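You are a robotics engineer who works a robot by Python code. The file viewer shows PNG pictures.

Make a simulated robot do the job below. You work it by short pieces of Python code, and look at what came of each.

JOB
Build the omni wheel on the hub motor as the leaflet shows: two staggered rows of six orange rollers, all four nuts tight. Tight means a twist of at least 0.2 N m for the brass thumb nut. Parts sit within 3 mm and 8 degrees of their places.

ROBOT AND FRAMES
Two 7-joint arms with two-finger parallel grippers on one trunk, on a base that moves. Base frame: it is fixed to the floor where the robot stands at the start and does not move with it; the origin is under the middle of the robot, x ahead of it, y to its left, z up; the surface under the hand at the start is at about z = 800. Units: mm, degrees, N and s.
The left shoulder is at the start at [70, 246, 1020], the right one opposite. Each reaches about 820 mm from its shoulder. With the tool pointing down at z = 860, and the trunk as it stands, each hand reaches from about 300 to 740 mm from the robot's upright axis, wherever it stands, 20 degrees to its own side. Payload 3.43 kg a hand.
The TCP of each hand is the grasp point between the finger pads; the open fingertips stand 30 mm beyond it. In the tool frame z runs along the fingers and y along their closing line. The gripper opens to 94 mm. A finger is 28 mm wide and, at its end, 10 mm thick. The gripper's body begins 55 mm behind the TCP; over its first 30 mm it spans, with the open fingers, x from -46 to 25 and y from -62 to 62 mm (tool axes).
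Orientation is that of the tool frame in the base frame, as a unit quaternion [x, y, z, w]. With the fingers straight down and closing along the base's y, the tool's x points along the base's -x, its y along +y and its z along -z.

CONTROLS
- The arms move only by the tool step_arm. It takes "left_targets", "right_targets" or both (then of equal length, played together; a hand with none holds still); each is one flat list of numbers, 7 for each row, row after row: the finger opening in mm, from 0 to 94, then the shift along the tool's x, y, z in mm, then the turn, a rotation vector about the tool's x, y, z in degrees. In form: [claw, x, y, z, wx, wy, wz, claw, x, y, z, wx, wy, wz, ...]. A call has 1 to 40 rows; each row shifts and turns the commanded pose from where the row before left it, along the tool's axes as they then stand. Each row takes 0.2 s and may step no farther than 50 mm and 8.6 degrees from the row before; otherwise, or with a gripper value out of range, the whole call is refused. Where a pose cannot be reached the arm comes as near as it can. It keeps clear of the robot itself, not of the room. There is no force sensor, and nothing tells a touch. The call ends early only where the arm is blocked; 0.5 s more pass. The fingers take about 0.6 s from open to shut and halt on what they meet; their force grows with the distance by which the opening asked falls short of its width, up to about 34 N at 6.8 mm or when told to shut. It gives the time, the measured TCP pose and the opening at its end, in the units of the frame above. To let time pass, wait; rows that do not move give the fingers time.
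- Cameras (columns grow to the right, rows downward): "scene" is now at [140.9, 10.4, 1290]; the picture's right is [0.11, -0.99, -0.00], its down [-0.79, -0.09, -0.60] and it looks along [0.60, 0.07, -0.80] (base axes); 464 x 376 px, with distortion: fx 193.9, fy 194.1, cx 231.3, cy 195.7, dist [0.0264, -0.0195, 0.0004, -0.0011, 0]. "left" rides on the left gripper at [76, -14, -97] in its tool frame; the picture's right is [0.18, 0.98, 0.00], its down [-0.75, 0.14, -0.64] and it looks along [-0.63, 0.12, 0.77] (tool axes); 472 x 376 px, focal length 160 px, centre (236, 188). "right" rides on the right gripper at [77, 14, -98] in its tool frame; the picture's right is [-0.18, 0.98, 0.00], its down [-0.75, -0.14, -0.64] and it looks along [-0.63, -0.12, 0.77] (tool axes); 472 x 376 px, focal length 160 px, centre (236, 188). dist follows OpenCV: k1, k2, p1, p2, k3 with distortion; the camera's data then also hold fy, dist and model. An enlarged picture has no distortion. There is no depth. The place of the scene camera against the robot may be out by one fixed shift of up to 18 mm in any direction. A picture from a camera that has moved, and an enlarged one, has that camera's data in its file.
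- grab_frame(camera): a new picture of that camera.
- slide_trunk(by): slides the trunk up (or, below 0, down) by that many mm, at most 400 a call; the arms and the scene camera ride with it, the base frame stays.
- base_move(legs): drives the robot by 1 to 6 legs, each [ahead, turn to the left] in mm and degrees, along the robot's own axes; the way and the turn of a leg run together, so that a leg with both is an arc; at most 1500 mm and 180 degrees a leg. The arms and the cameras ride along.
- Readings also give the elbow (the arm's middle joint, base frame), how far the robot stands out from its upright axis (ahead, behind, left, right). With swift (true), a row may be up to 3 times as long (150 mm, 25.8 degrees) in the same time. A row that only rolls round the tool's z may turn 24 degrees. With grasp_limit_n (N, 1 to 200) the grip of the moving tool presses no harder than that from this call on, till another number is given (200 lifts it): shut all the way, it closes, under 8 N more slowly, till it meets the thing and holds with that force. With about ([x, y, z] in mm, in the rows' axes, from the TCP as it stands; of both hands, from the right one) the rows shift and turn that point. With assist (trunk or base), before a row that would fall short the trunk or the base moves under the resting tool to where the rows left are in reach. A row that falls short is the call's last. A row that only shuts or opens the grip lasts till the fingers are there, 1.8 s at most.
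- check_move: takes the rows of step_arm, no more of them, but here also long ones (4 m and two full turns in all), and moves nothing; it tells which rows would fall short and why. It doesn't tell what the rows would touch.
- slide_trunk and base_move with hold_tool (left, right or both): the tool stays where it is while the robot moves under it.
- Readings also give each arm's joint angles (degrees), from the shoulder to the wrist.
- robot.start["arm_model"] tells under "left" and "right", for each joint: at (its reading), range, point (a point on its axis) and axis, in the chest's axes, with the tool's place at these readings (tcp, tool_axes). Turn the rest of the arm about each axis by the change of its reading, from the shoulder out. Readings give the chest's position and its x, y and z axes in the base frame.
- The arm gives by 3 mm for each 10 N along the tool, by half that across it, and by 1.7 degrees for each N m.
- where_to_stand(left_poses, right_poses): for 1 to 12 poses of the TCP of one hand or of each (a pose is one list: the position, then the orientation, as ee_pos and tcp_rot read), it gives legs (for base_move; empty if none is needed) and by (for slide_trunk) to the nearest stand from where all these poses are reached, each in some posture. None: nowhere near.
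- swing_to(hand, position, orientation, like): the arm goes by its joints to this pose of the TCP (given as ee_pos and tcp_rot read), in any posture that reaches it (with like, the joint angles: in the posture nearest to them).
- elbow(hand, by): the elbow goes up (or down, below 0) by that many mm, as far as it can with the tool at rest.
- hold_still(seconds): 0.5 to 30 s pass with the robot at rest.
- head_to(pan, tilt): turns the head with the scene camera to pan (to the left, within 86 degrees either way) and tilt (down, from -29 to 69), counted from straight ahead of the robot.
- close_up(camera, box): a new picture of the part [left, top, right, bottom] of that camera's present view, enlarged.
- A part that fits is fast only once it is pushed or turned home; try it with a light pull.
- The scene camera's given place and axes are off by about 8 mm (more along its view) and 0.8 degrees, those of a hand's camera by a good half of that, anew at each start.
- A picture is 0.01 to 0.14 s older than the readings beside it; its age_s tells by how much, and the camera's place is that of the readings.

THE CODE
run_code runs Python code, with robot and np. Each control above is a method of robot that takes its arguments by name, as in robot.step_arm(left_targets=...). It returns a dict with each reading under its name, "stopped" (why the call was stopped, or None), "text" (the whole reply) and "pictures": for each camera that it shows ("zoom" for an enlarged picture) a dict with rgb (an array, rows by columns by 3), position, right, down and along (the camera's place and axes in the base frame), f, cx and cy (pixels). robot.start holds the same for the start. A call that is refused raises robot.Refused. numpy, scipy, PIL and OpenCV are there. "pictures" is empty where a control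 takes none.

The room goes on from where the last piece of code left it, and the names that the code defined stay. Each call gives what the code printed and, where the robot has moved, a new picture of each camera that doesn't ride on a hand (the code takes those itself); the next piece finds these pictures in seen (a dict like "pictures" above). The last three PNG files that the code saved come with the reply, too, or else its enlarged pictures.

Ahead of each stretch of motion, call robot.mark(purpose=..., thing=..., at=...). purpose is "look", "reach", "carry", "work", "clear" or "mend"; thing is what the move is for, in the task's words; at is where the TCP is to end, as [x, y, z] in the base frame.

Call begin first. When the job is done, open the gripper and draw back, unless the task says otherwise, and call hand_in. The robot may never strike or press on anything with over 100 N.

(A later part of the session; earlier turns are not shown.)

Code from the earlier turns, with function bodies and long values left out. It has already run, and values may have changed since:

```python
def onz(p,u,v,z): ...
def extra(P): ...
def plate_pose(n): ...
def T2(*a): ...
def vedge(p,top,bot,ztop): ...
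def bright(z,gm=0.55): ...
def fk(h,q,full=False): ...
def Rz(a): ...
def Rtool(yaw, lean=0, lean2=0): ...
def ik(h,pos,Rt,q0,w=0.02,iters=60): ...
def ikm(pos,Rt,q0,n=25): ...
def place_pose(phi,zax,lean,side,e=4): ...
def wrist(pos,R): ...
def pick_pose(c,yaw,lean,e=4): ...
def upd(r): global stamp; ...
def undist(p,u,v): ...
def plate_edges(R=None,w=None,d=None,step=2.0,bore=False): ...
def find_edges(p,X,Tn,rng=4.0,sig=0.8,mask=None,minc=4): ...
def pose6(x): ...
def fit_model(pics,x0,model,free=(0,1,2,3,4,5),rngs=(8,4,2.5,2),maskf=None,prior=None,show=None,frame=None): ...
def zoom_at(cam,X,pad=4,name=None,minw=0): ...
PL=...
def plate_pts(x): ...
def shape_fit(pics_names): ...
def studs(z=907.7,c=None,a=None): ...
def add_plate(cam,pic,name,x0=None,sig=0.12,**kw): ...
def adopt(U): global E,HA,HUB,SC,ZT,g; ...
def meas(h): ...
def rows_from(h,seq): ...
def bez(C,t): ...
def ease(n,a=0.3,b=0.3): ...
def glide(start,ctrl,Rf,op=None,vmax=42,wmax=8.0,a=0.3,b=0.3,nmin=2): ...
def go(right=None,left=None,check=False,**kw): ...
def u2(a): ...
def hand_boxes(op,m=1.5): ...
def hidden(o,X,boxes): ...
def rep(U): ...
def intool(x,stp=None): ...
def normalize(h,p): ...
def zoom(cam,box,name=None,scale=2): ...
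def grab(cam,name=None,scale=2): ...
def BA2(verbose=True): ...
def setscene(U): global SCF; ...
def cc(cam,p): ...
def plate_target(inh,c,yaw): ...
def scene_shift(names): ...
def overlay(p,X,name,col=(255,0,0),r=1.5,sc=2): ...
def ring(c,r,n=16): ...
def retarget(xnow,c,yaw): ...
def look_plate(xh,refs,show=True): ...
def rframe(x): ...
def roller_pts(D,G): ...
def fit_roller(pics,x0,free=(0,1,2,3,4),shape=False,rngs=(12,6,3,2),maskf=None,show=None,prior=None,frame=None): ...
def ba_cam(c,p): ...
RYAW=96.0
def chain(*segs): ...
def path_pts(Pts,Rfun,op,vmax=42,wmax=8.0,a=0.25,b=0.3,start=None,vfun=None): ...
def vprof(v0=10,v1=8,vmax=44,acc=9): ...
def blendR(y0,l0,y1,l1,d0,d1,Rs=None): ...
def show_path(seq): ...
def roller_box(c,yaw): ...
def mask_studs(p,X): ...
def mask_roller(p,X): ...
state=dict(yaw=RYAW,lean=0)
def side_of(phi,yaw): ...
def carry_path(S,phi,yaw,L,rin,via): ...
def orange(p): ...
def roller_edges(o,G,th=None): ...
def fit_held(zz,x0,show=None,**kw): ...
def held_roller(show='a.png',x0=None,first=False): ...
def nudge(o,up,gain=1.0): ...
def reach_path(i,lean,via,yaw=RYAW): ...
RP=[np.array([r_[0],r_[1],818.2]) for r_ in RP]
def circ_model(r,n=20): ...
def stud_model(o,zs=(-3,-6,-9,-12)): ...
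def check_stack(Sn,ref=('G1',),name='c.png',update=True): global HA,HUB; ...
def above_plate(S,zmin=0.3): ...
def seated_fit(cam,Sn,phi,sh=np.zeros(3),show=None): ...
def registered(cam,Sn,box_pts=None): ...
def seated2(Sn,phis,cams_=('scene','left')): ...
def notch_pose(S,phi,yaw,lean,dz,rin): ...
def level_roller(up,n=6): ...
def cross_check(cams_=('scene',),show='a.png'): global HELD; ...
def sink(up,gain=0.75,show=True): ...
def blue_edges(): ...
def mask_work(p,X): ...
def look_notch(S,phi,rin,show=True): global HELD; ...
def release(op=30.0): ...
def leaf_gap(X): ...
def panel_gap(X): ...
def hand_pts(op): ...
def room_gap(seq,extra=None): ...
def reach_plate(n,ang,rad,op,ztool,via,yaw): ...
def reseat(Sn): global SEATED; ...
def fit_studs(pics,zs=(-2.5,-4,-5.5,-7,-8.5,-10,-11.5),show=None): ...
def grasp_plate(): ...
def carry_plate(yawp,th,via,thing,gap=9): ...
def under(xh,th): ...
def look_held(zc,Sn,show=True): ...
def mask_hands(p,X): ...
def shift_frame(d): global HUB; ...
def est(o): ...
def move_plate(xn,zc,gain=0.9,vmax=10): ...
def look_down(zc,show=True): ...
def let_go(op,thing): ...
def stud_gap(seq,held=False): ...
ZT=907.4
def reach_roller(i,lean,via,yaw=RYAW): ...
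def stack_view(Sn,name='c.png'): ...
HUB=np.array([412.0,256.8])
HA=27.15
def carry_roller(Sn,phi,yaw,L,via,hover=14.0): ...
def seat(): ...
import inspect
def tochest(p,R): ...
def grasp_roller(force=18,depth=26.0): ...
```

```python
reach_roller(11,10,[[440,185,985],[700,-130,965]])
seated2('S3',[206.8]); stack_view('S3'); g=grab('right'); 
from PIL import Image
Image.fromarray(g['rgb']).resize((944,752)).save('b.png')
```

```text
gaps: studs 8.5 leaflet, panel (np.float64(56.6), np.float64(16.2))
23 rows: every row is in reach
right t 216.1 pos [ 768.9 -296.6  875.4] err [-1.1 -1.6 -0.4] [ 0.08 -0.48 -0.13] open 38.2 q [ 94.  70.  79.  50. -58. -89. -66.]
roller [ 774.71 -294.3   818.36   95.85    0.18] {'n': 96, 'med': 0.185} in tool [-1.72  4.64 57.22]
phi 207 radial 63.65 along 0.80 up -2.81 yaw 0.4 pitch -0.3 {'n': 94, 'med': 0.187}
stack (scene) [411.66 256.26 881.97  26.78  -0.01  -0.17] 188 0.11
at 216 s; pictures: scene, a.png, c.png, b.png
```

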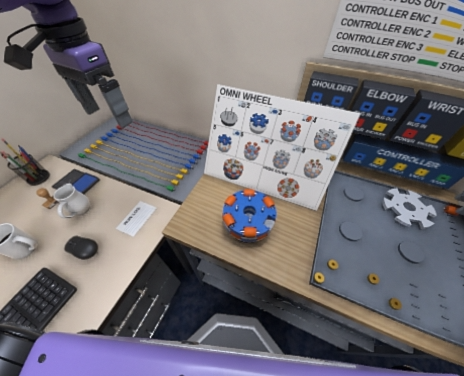

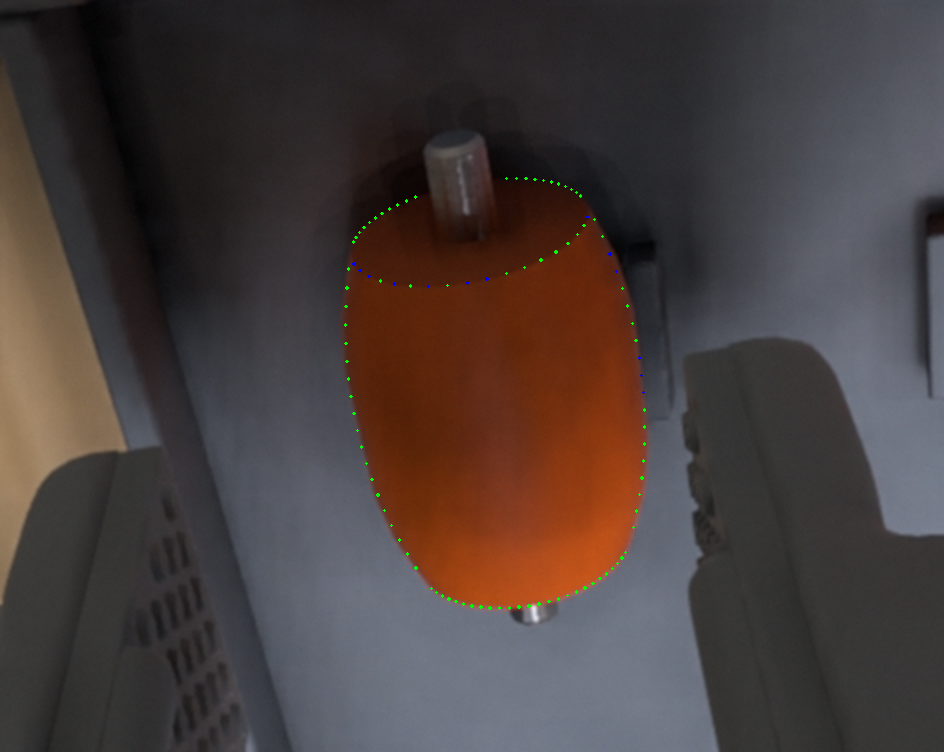

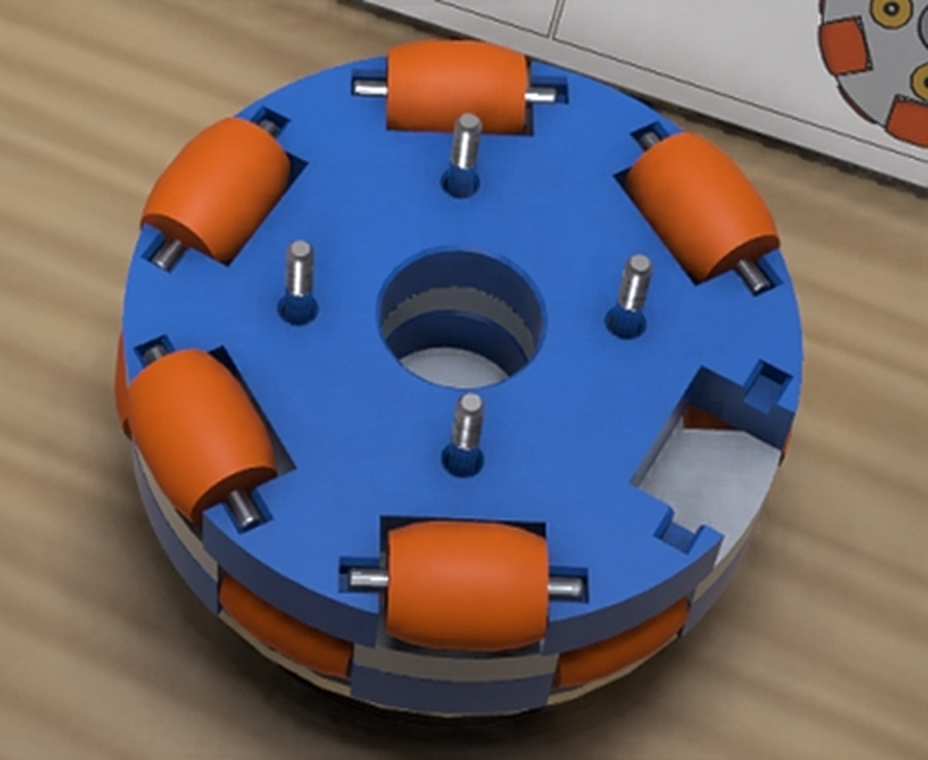

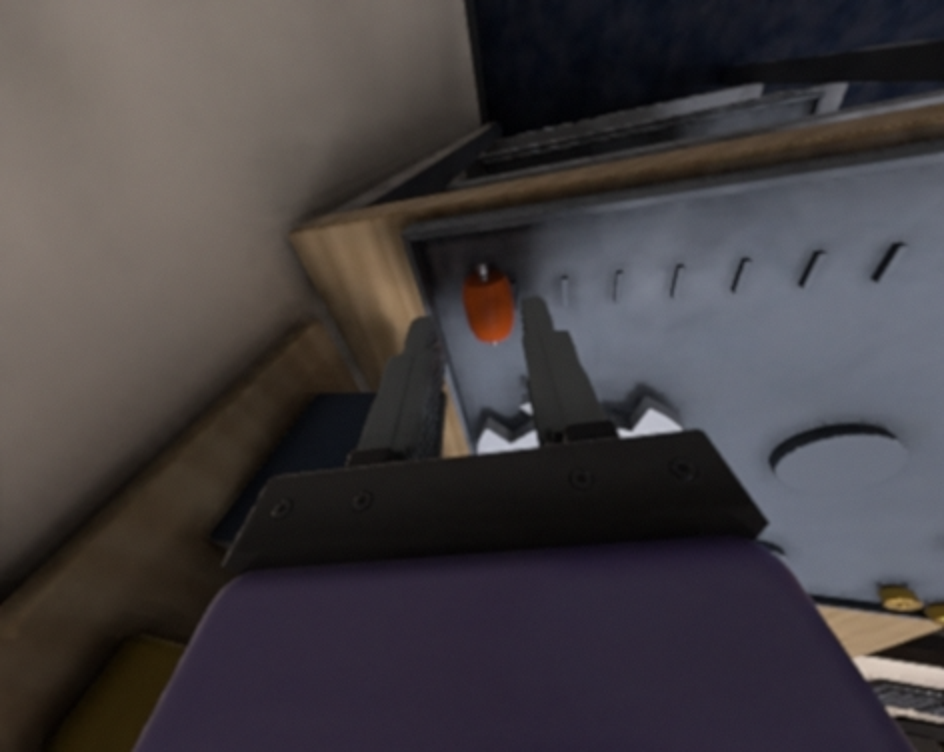

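```python
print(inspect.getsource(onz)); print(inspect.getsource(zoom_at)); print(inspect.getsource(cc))
zr=zoom_at('right',roller_box(RP[11],RYAW),minw=80); c=cc('right',zr)
for nm,uv in [('rim top outer',(0,60)),('rim top outer',(125,445)),('rim top inner',(35,20)),('rim top inner',(160,440)),('floor edge',(85,15)),('floor edge',(205,450)),('floor edge',(288,745))]:
    for z in ((815,818) if 'top' in nm else (805.2,)):
        P=onz(c,np.array(uv)/2,z); print(nm,z,P.round(1),'from roller',round((P-state['x'][:3])@u2(5.85),1))
```

```text
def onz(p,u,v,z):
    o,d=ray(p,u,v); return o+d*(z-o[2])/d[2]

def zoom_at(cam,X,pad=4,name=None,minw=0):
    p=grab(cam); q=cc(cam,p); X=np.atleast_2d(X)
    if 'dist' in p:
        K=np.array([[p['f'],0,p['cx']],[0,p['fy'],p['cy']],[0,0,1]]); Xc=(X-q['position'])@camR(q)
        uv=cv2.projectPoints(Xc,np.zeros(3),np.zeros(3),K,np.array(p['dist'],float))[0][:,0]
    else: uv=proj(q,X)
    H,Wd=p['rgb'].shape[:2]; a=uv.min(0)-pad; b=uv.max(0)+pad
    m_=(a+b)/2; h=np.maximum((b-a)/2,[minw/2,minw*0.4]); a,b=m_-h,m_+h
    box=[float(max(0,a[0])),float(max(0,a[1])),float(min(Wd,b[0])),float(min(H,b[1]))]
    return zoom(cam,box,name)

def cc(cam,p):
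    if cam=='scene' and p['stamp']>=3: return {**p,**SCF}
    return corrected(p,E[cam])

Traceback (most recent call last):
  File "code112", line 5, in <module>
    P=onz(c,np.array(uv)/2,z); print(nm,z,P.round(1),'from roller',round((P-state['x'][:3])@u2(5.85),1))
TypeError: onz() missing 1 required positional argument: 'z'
at 216 s; pictures: 729_zoom.png
```

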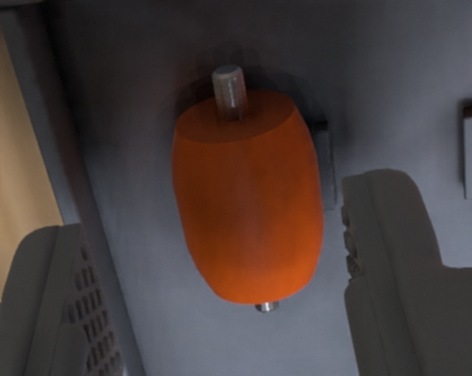

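```python
for nm,uv in [('rim top outer',(0,60)),('rim top outer',(125,445)),('rim top inner',(35,20)),('rim top inner',(160,440)),('floor edge',(85,15)),('floor edge',(205,450)),('floor edge',(288,745))]:
    for z in ((812,815,818) if 'top' in nm else (805.2,)):
        P=onz(c,uv[0]/2,uv[1]/2,z); print(nm,z,P.round(1),'from roller',round((P-state['x'][:3])@u2(5.85),1))
```

```text
rim top outer 812 [ 817.9 -323.1  812. ] from roller 40.0
rim top outer 815 [ 816.6 -324.2  815. ] from roller 38.6
rim top outer 818 [ 815.2 -325.3  818. ] from roller 37.1
rim top outer 812 [ 813.8 -284.8  812. ] from roller 39.9
rim top outer 815 [ 812.6 -286.6  815. ] from roller 38.4
rim top outer 818 [ 811.3 -288.4  818. ] from roller 37.0
rim top inner 812 [ 813.9 -326.4  812. ] from roller 35.7
rim top inner 815 [ 812.6 -327.4  815. ] from roller 34.3
rim top inner 818 [ 811.4 -328.4  818. ] from roller 33.0
rim top inner 812 [ 810.  -285.5  812. ] from roller 36.0
rim top inner 815 [ 808.9 -287.3  815. ] from roller 34.7
rim top inner 818 [ 807.7 -289.1  818. ] from roller 33.3
floor edge 805.2 [ 812.  -324.5  805.2] from roller 34.0
floor edge 805.2 [ 808.  -280.3  805.2] from roller 34.6
floor edge 805.2 [ 804.3 -240.9  805.2] from roller 34.9
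at 216 s; pictures: none, as the robot has not moved
```

```python
x,info=grasp_roller(depth=26.0)
```

```text
aim [0.7 1.8 0.4]
right t 218.3 pos [ 767.8 -295.3  843.4] err [-2.6 -1.6 -0.7] [ 0.02 -0.56 -0.3 ] open 23.9 q [ 91.  69.  78.  49. -57. -84. -68.]
held [ 0.68 -0.15 25.92 -1.85 -0.  ] {'n': 59, 'med': 0.108}
at 218 s; pictures: scene, b.png
```

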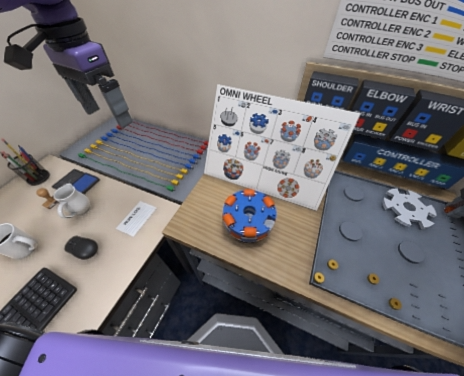

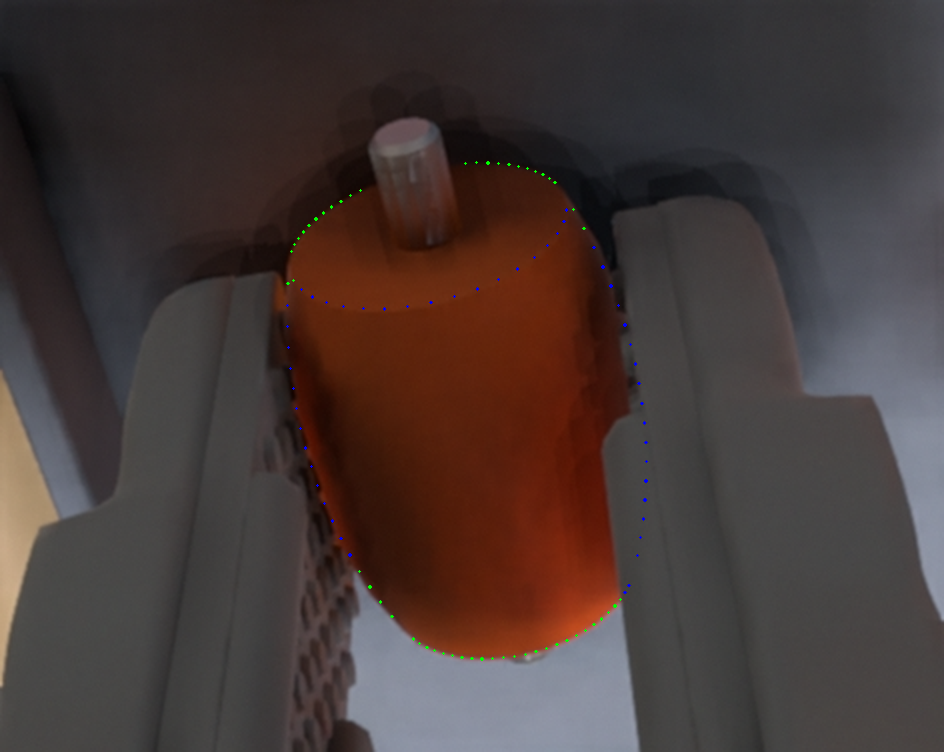

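```python
o=carry_roller('S3',266.8,176.8,26,lambda ph:[[640,-90,965],ph+[25,-15,55]])
```

```text
gaps: studs 10.4 over the rollers 17.1 leaflet, panel (np.float64(73.9), np.float64(15.6))
21 rows: every row is in reach
right t 223.0 pos [407.6 179.  921.9] err [ 0.9 -1.8  0.1] [ 0.24 -0.22 -0.26] open 23.9 q [ 99.  56.  82. 133. -73. -72. -53.]
roller in tool [ 0.81 -0.16 25.68 -1.35  0.72] {'n': 62, 'med': 0.115} | plate [410.61 256.39 884.89  26.9   -0.     0.02] 117 0.2
roller in notch: radial 65.67 along 2.74 up 14.13 | yaw -0.44 pitch 0.86
at 223 s; pictures: scene, a.png, b.png
```

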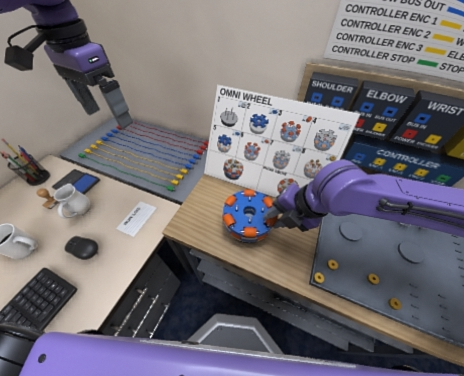

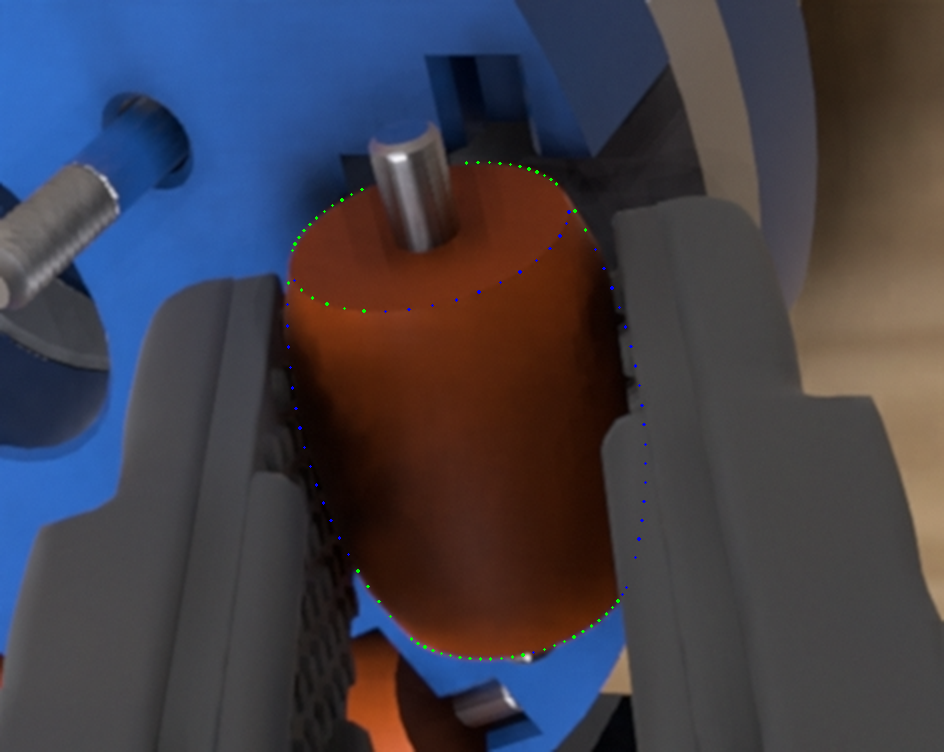

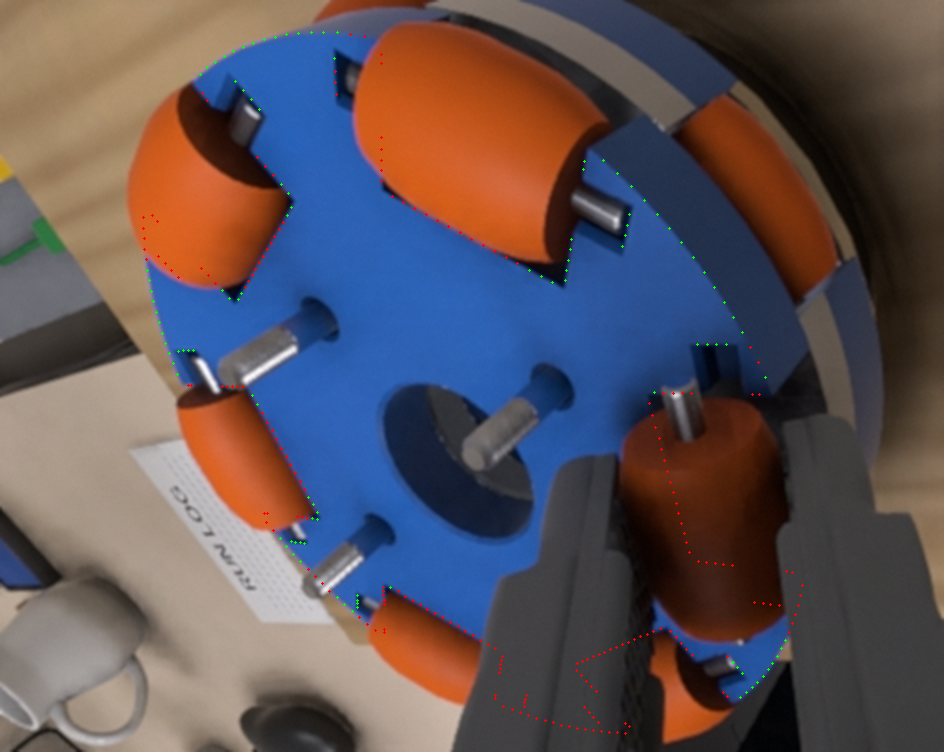

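```python
ok=seat()
```

```text
right t 223.7 pos [406.6 181.5 920.3] err [ 1.8 -0.5  1.1] [ 0.24 -0.1  -0.23] open 23.9 q [ 99.  56.  82. 133. -74. -72. -52.]
roller in tool [ 0.81 -0.18 25.67 -1.41  0.71] {'n': 62, 'med': 0.109} | plate [411.03 257.41 885.49  26.85   0.04   0.16] 122 0.21
roller in notch: radial 64.63 along 0.92 up 11.60 | yaw -0.37 pitch 0.96
right t 224.9 pos [403.9 180.9 907.4] err [-0.3 -1.5  0.3] [ 0.24 -0.1  -0.23] open 23.9 q [ 98.  56.  81. 133. -76. -71. -52.]
roller in tool [ 0.81 -0.19 25.67 -1.64  0.51] {'n': 54, 'med': 0.167} | plate [410.17 255.51 884.57  26.76  -0.    -0.  ] 129 0.24
roller in notch: radial 63.66 along -0.54 up 0.01 | yaw 0.05 pitch 0.73
good
at 225 s; pictures: scene, a.png, b.png
```

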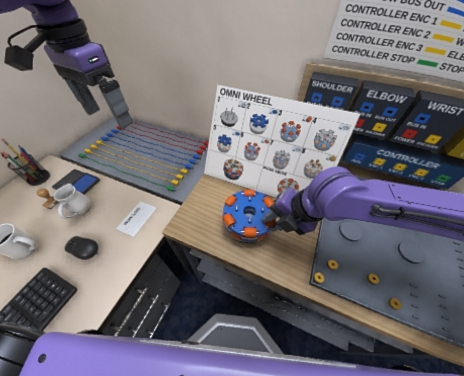

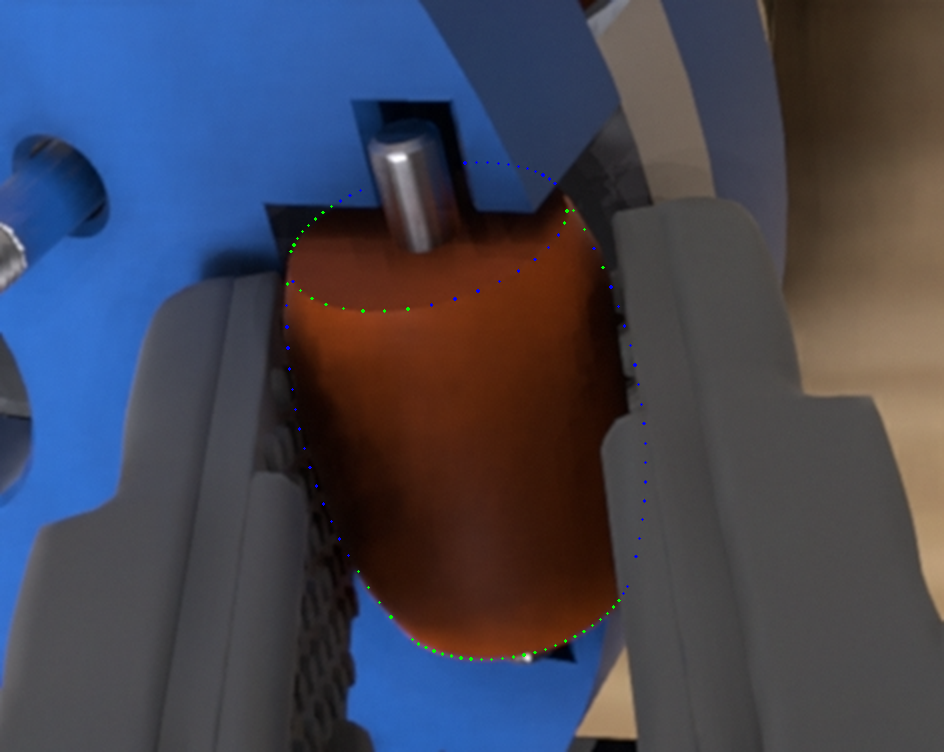

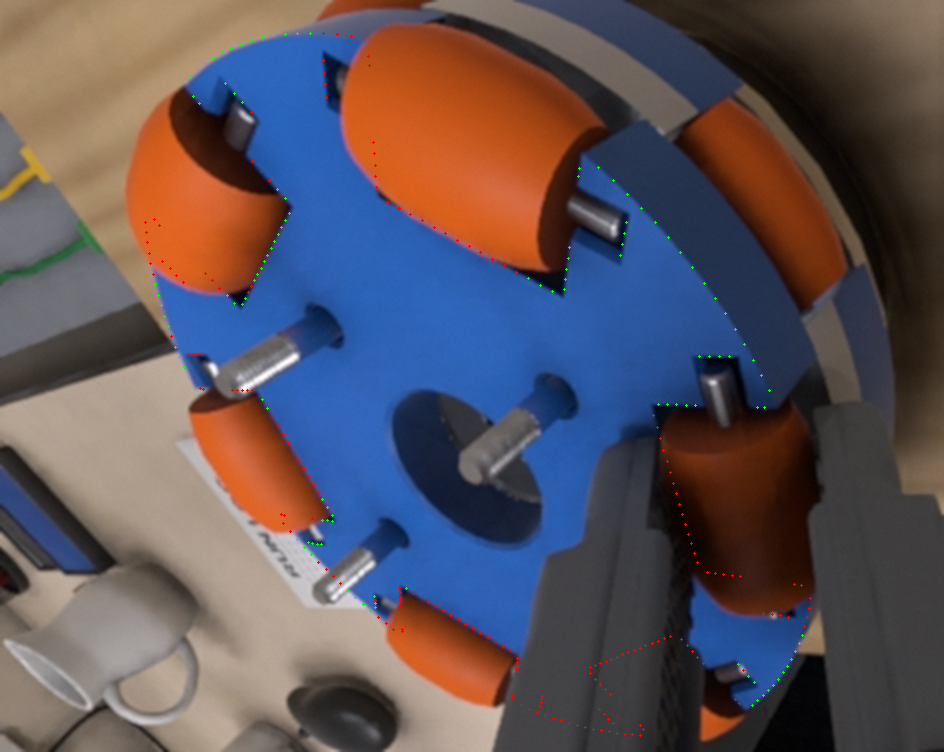

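```python
release(30.5)
reach_plate('G2',227.9,43.3,72,20.7,[[520,40,975]],137.9)
seated2('S3',[326.8,26.8,86.8,146.8,206.8,266.8]); stack_view('S3')
```

```text
right t 225.6 pos [404.6 181.6 907.6] err [0.5 0.5 0.5] [ 0.24 -0.1  -0.23] open 32.9 q [ 98.  56.  81. 134. -77. -70. -52.]
gaps: studs 11.4 leaflet, panel (np.float64(72.9), np.float64(52.5))
18 rows: every row is in reach
right t 229.7 pos [ 685.3 -202.   876.7] err [-2.  -2.5 -0.3] [ 0.07 -0.15  0.01] open 72.5 q [ 105.   77.   70.   80.  -54. -103.  -80.]
[ 714.94 -167.85  825.78   17.9     0.04   -0.05] {'n': 221, 'med': 0.08168081043565463, 'inl': 1.0} in tool [ -1.28 -44.39  51.46] want [ -0.  -43.3  20.7]
phi 327 radial 64.01 along 0.48 up -3.09 yaw 0.0 pitch 0.0 {'n': 110, 'med': 0.194}
phi 27 radial 63.68 along 1.18 up -3.02 yaw -0.3 pitch 0.4 {'n': 91, 'med': 0.16}
phi 87 radial 63.88 along 1.13 up -2.77 yaw 0.4 pitch 0.3 {'n': 110, 'med': 0.175}
phi 147 radial 63.86 along -0.16 up -2.95 yaw -0.8 pitch -0.0 {'n': 106, 'med': 0.218}
phi 207 radial 63.67 along 0.83 up -2.88 yaw 0.4 pitch -0.3 {'n': 94, 'med': 0.211}
phi 267 radial 63.61 along -0.68 up -2.83 yaw 0.5 pitch -0.2 {'n': 100, 'med': 0.162}
stack (scene) [411.7  256.19 887.11  26.78   0.01  -0.17] 195 0.1
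at 230 s; pictures: scene, a.png, c.png
```

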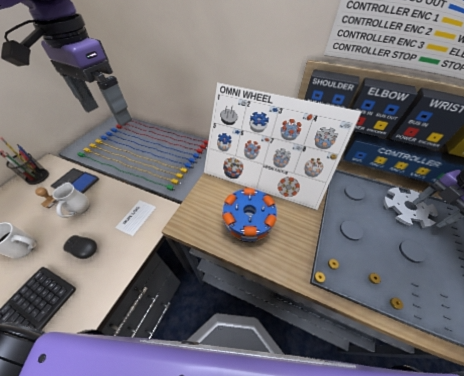

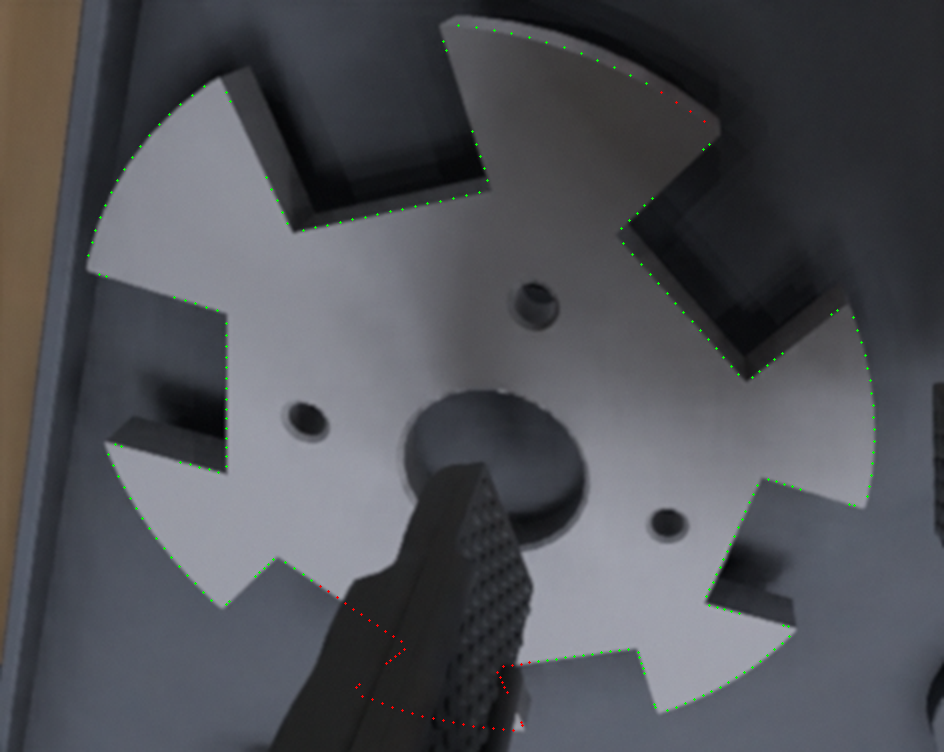

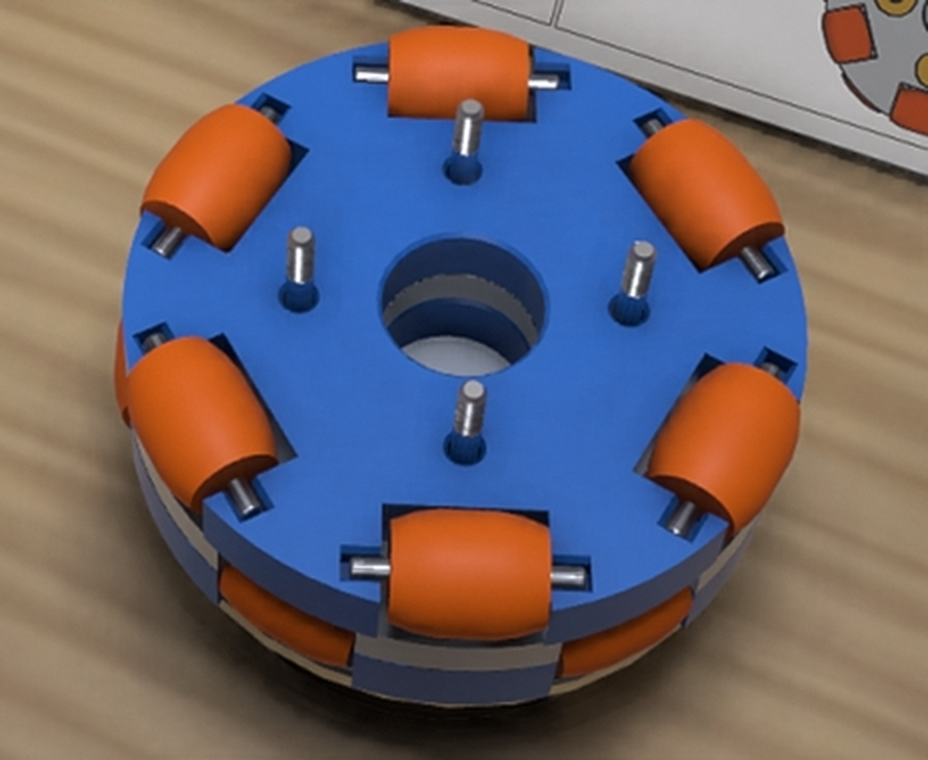

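```python
grasp_plate()
print(HUB,HA,ZT)
```

```text
aim [-0.2  1.7 -0.8]
right t 231.8 pos [ 687.  -199.4  845.4] err [-0.2 -1.1 -1. ] [-0.04 -0.11 -0.1 ] open 61.3 q [102.  76.  68.  79. -56. -97. -82.]
[ 715.98 -166.9   825.44   17.01    0.06   -0.03] {'n': 195, 'med': 0.11216027104680071, 'inl': 1.0} [  0.   -43.59  20.65] [ 0.002 -0.002]
[412.  256.8] 27.15 907.4
at 232 s; pictures: scene, a.png
```

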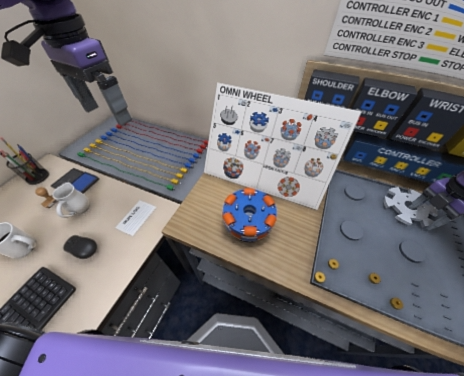

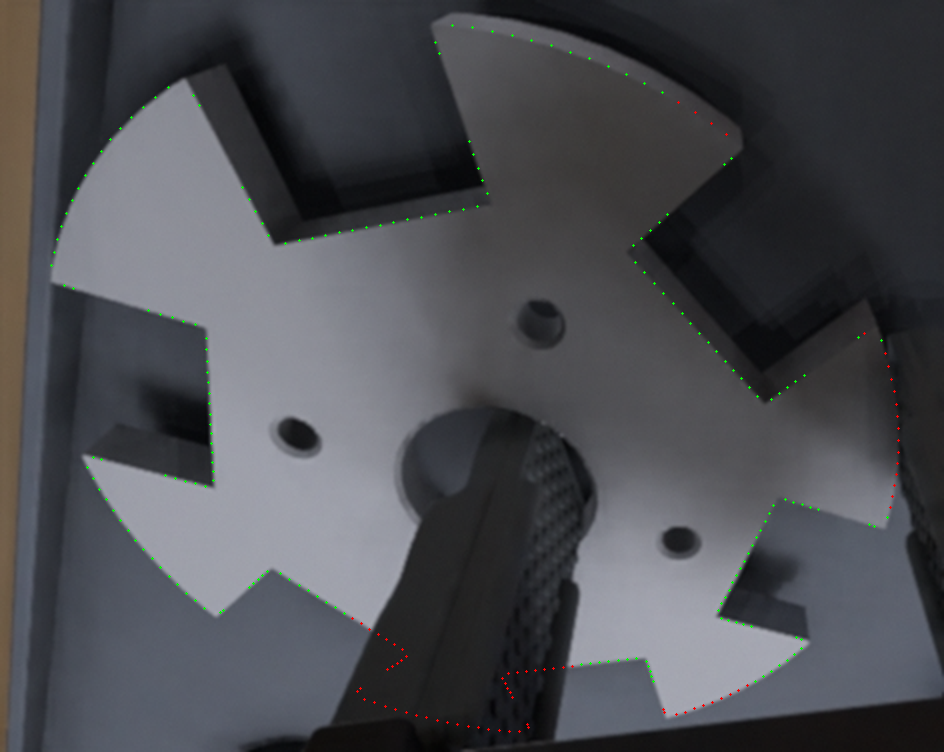

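```python
PL['S3']=[411.5,256.2,884.6,26.8,0,0]
bx=np.r_[plate_pts(PL['S3']),studs(ZT)]
pics=[registered(c,'S3',bx) for c in ('scene','left')]; print([p[1] for p in pics])
xs,info=fit_studs([p[0] for p in pics],show=['b.png','c.png']); print(xs.round(2),info)
```

```text
[{'n': 149, 'med': 0.0693368368503513, 'inl': 0.9798657718120806}, {'n': 132, 'med': 0.08407071007166979, 'inl': 0.9848484848484849}]
[411.71 256.21  26.7    2.88] {'n': 113, 'med': np.float64(0.22)}
at 232 s; pictures: b.png, c.png
```

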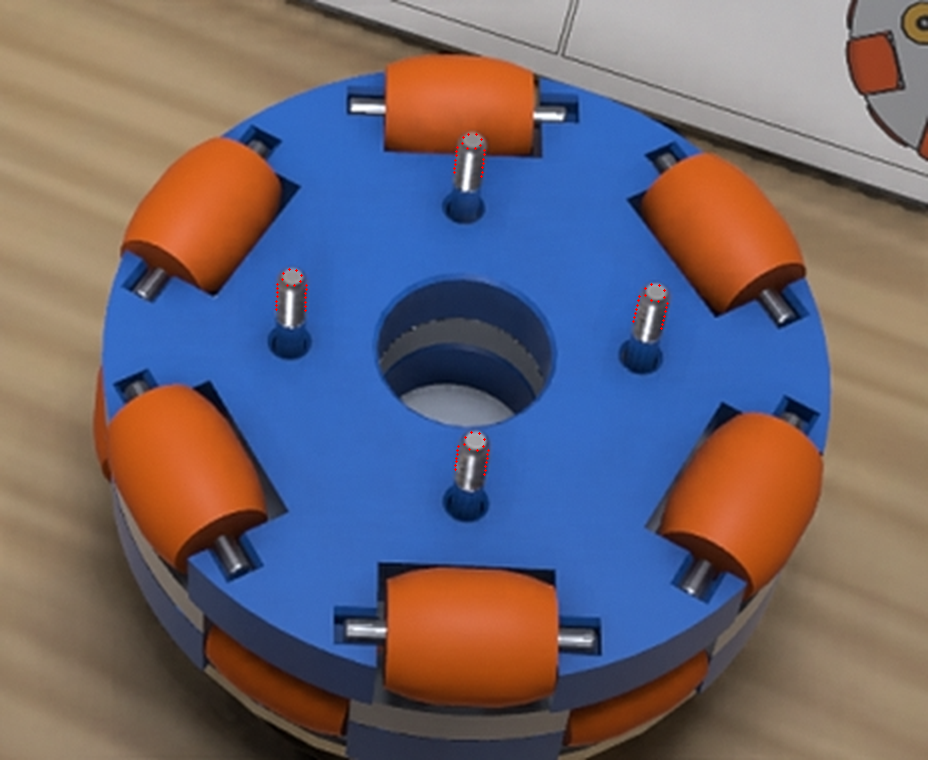

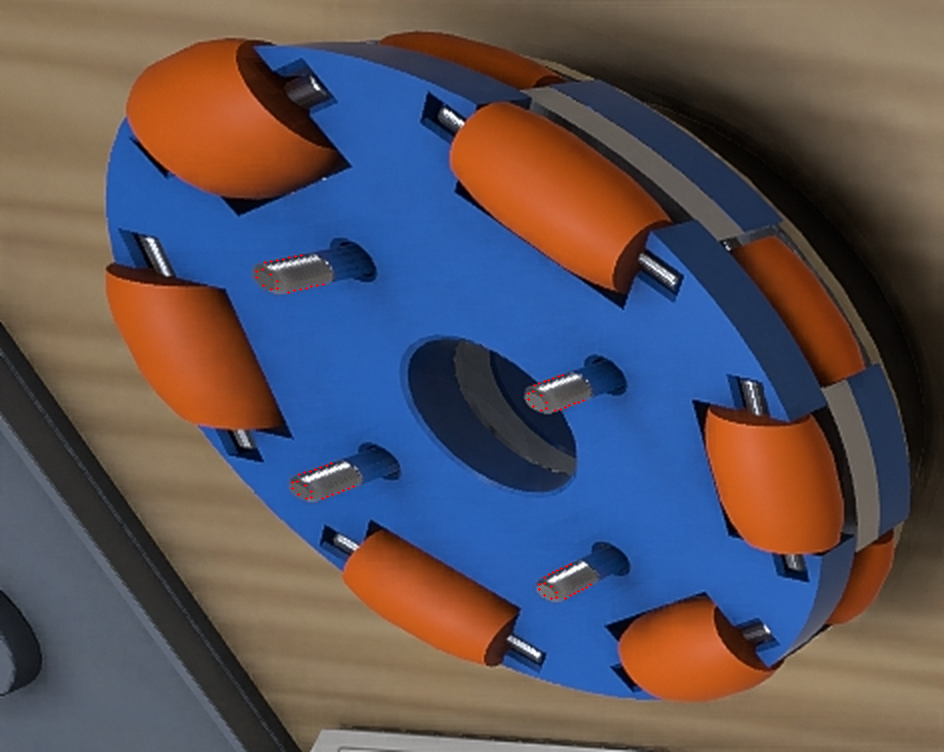

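```python
HUB=np.array([411.7,256.2]); HA=26.7
print(studs(ZT).round(1))
carry_plate(HA,10.5,lambda pt:[[545,-60,965],pt+[8,-30,35]],'grey plate')
zc=ZT+9+10.5; o=look_held(zc,'S3')
```

```text
[[379.5 240.  907.4]
 [395.5 288.4 907.4]
 [443.9 272.4 907.4]
 [427.9 224.  907.4]]
gaps: leaflet, panel (np.float64(37.9), np.float64(23.9)) over the studs 9.0 tool yaw 147.4
21 rows: every row is in reach
right t 236.5 pos [387.3 218.2 946. ] err [-0.9 -1.3 -1.5] [ 0.18 -0.26 -0.39] open 61.3 q [115.  28.  77. 114. -42. -96. -12.]
in tool [  0.   -43.62  20.54] [ 0.004 -0.003] was [  0.   -43.59  20.65]
right held [412.31 254.92 925.76  26.29   0.16  -0.14] 199 0.11 | stack [411.47 255.87 884.1   26.79  -0.     0.  ] 42 0.15 | off [ 0.64 -0.96 -0.64 -0.4 ]
scene held [412.19 255.09 930.25  26.37   0.01  -0.1 ] 123 0.05 | stack [411.76 256.06 888.22  26.79  -0.     0.  ] 64 0.09 | off [ 0.22 -0.97 -0.27 -0.33]
left held [411.59 254.05 926.49  26.37   0.03  -0.17] 222 0.07 | stack [410.81 254.66 884.83  26.79  -0.     0.  ] 104 0.11 | off [ 0.58 -0.61 -0.64 -0.32]
at 237 s; pictures: scene, a.png, b.png, c.png
```

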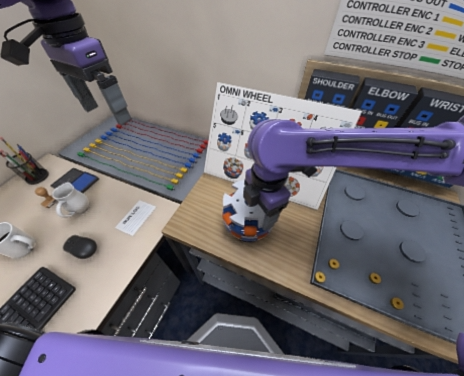

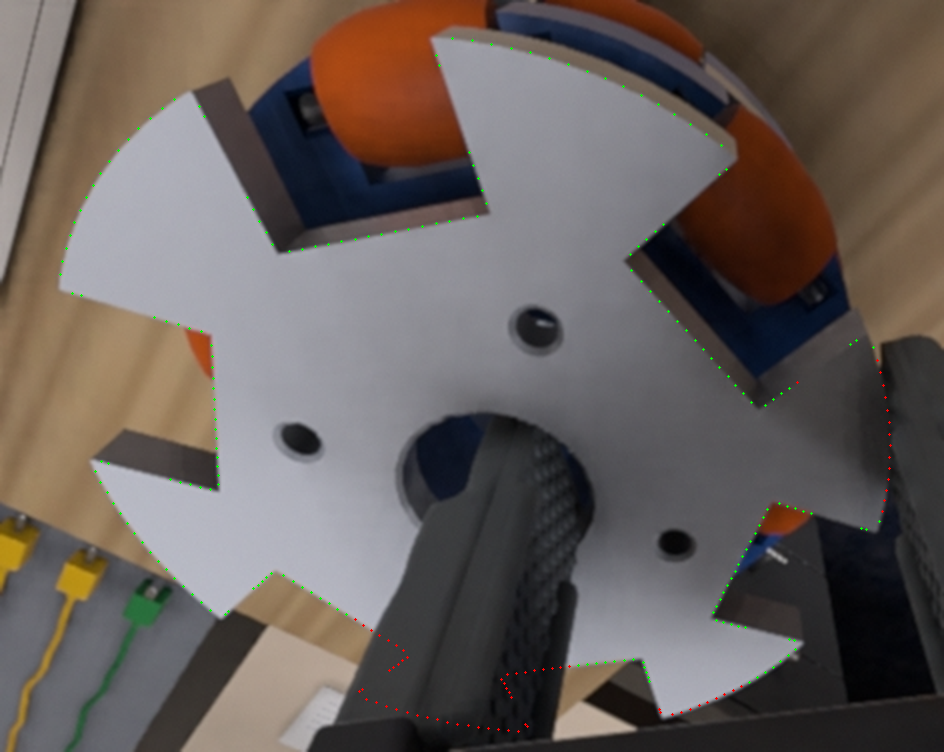

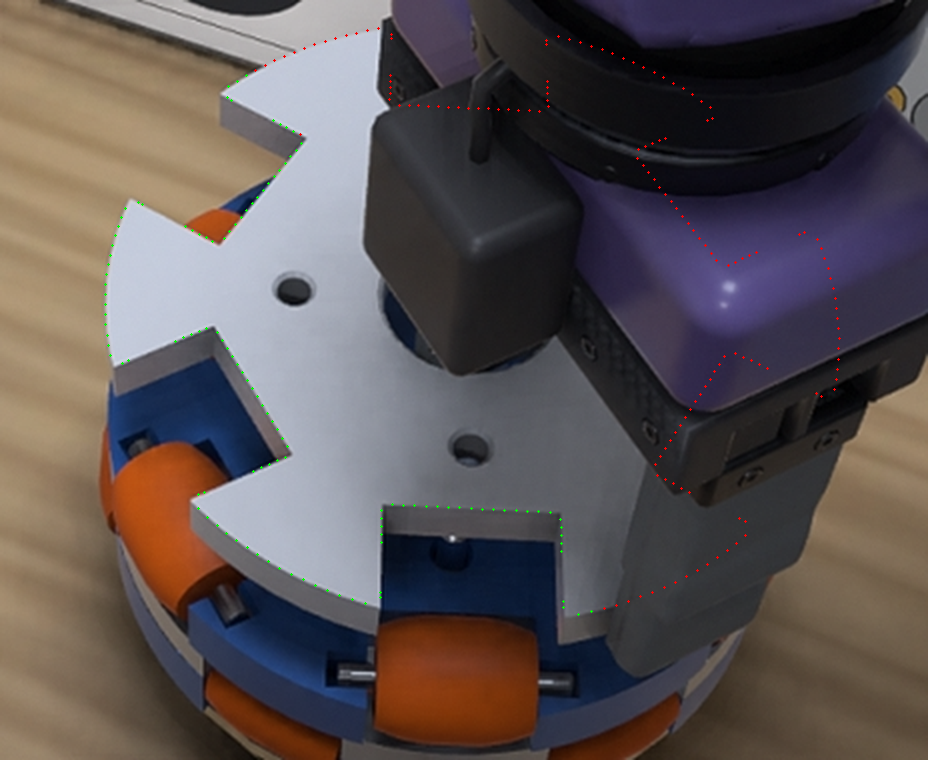

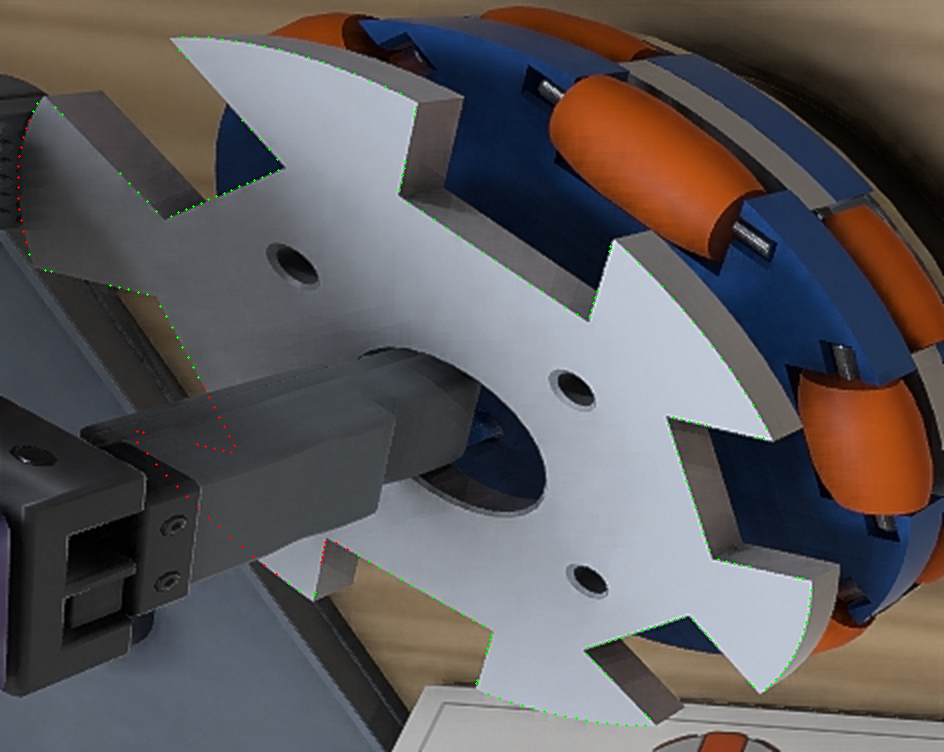

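```python
zc=ZT+1.5+10.5; move_plate(est(o),zc,gain=0.75); o=look_held(zc,'S3',show=False)
```

```text
right t 237.4 pos [388.2 218.2 938.7] err [ 0.3 -1.9 -2. ] [-0.03 -0.27 -0.06] open 61.3 q [114.  28.  76. 114. -43. -96. -13.]
in tool [ -0.01 -43.61  20.57] [ 0.004 -0.003] was [  0.   -43.59  20.65]
right held [412.02 254.94 919.02  26.92  -0.08  -0.06] 199 0.12 | stack [411.31 255.67 884.56  26.82   0.    -0.  ] 41 0.12 | off [ 0.51 -0.73 -0.33  0.21]
scene held [412.06 255.35 922.97  26.88  -0.13  -0.11] 123 0.05 | stack [411.97 256.24 887.65  26.69   0.    -0.  ] 62 0.07 | off [-0.11 -0.89  0.51  0.29]
left held [411.31 254.37 919.41  26.91  -0.08  -0.11] 223 0.07 | stack [410.73 254.62 884.72  26.78  -0.    -0.  ] 99 0.1 | off [ 0.37 -0.25 -0.11  0.23]
at 237 s; pictures: scene, 779_zoom.png, 781_zoom.png, 783_zoom.png
```

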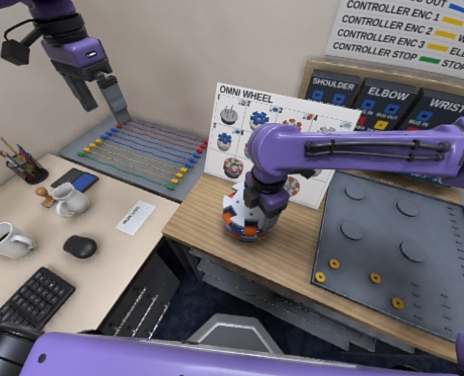

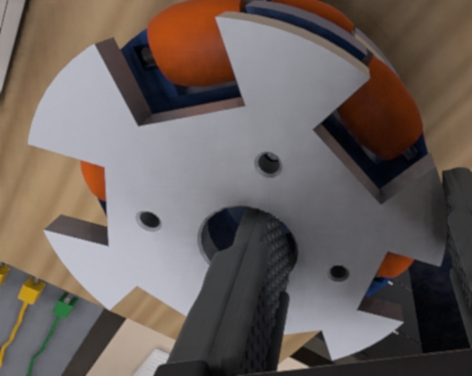

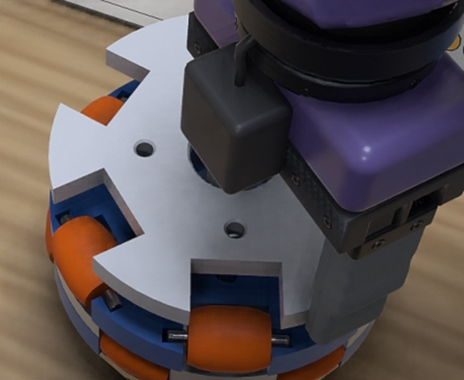

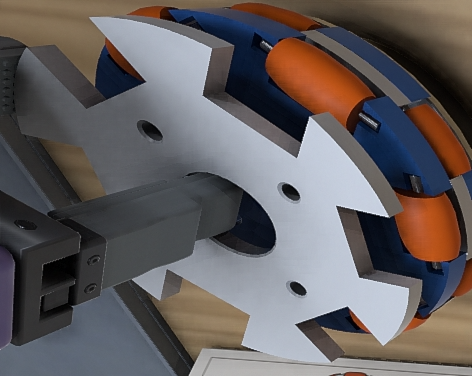

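```python
zc=ZT-6+10.5; move_plate(est(o),zc,gain=0.7,vmax=5); o=look_held(zc,'S3',show=True)
```

```text
right t 238.1 pos [385.6 219.9 933.3] err [-2.  -0.8 -0. ] [ 0.07 -0.26  0.1 ] open 61.3 q [113.  28.  76. 114. -44. -95. -13.]
in tool [ -0.01 -43.63  20.58] [ 0.004 -0.003] was [  0.   -43.59  20.65]
right held [411.2  256.94 911.89  26.81  -0.01  -0.02] 199 0.15 | stack [410.91 256.82 884.21  26.78  -0.     0.  ] 36 0.09 | off [0.09 0.12 0.37 0.13]
scene held [412.02 256.44 915.36  26.89  -0.04  -0.05] 117 0.05 | stack [412.31 256.41 886.95  26.59   0.    -0.  ] 48 0.14 | off [-0.49  0.03  1.11  0.4 ]
left held [410.99 255.36 912.38  26.88  -0.06  -0.03] 223 0.08 | stack [410.91 254.57 884.68  26.79  -0.    -0.  ] 78 0.09 | off [-0.12  0.8   0.4   0.19]
at 238 s; pictures: scene, a.png, b.png, c.png
```

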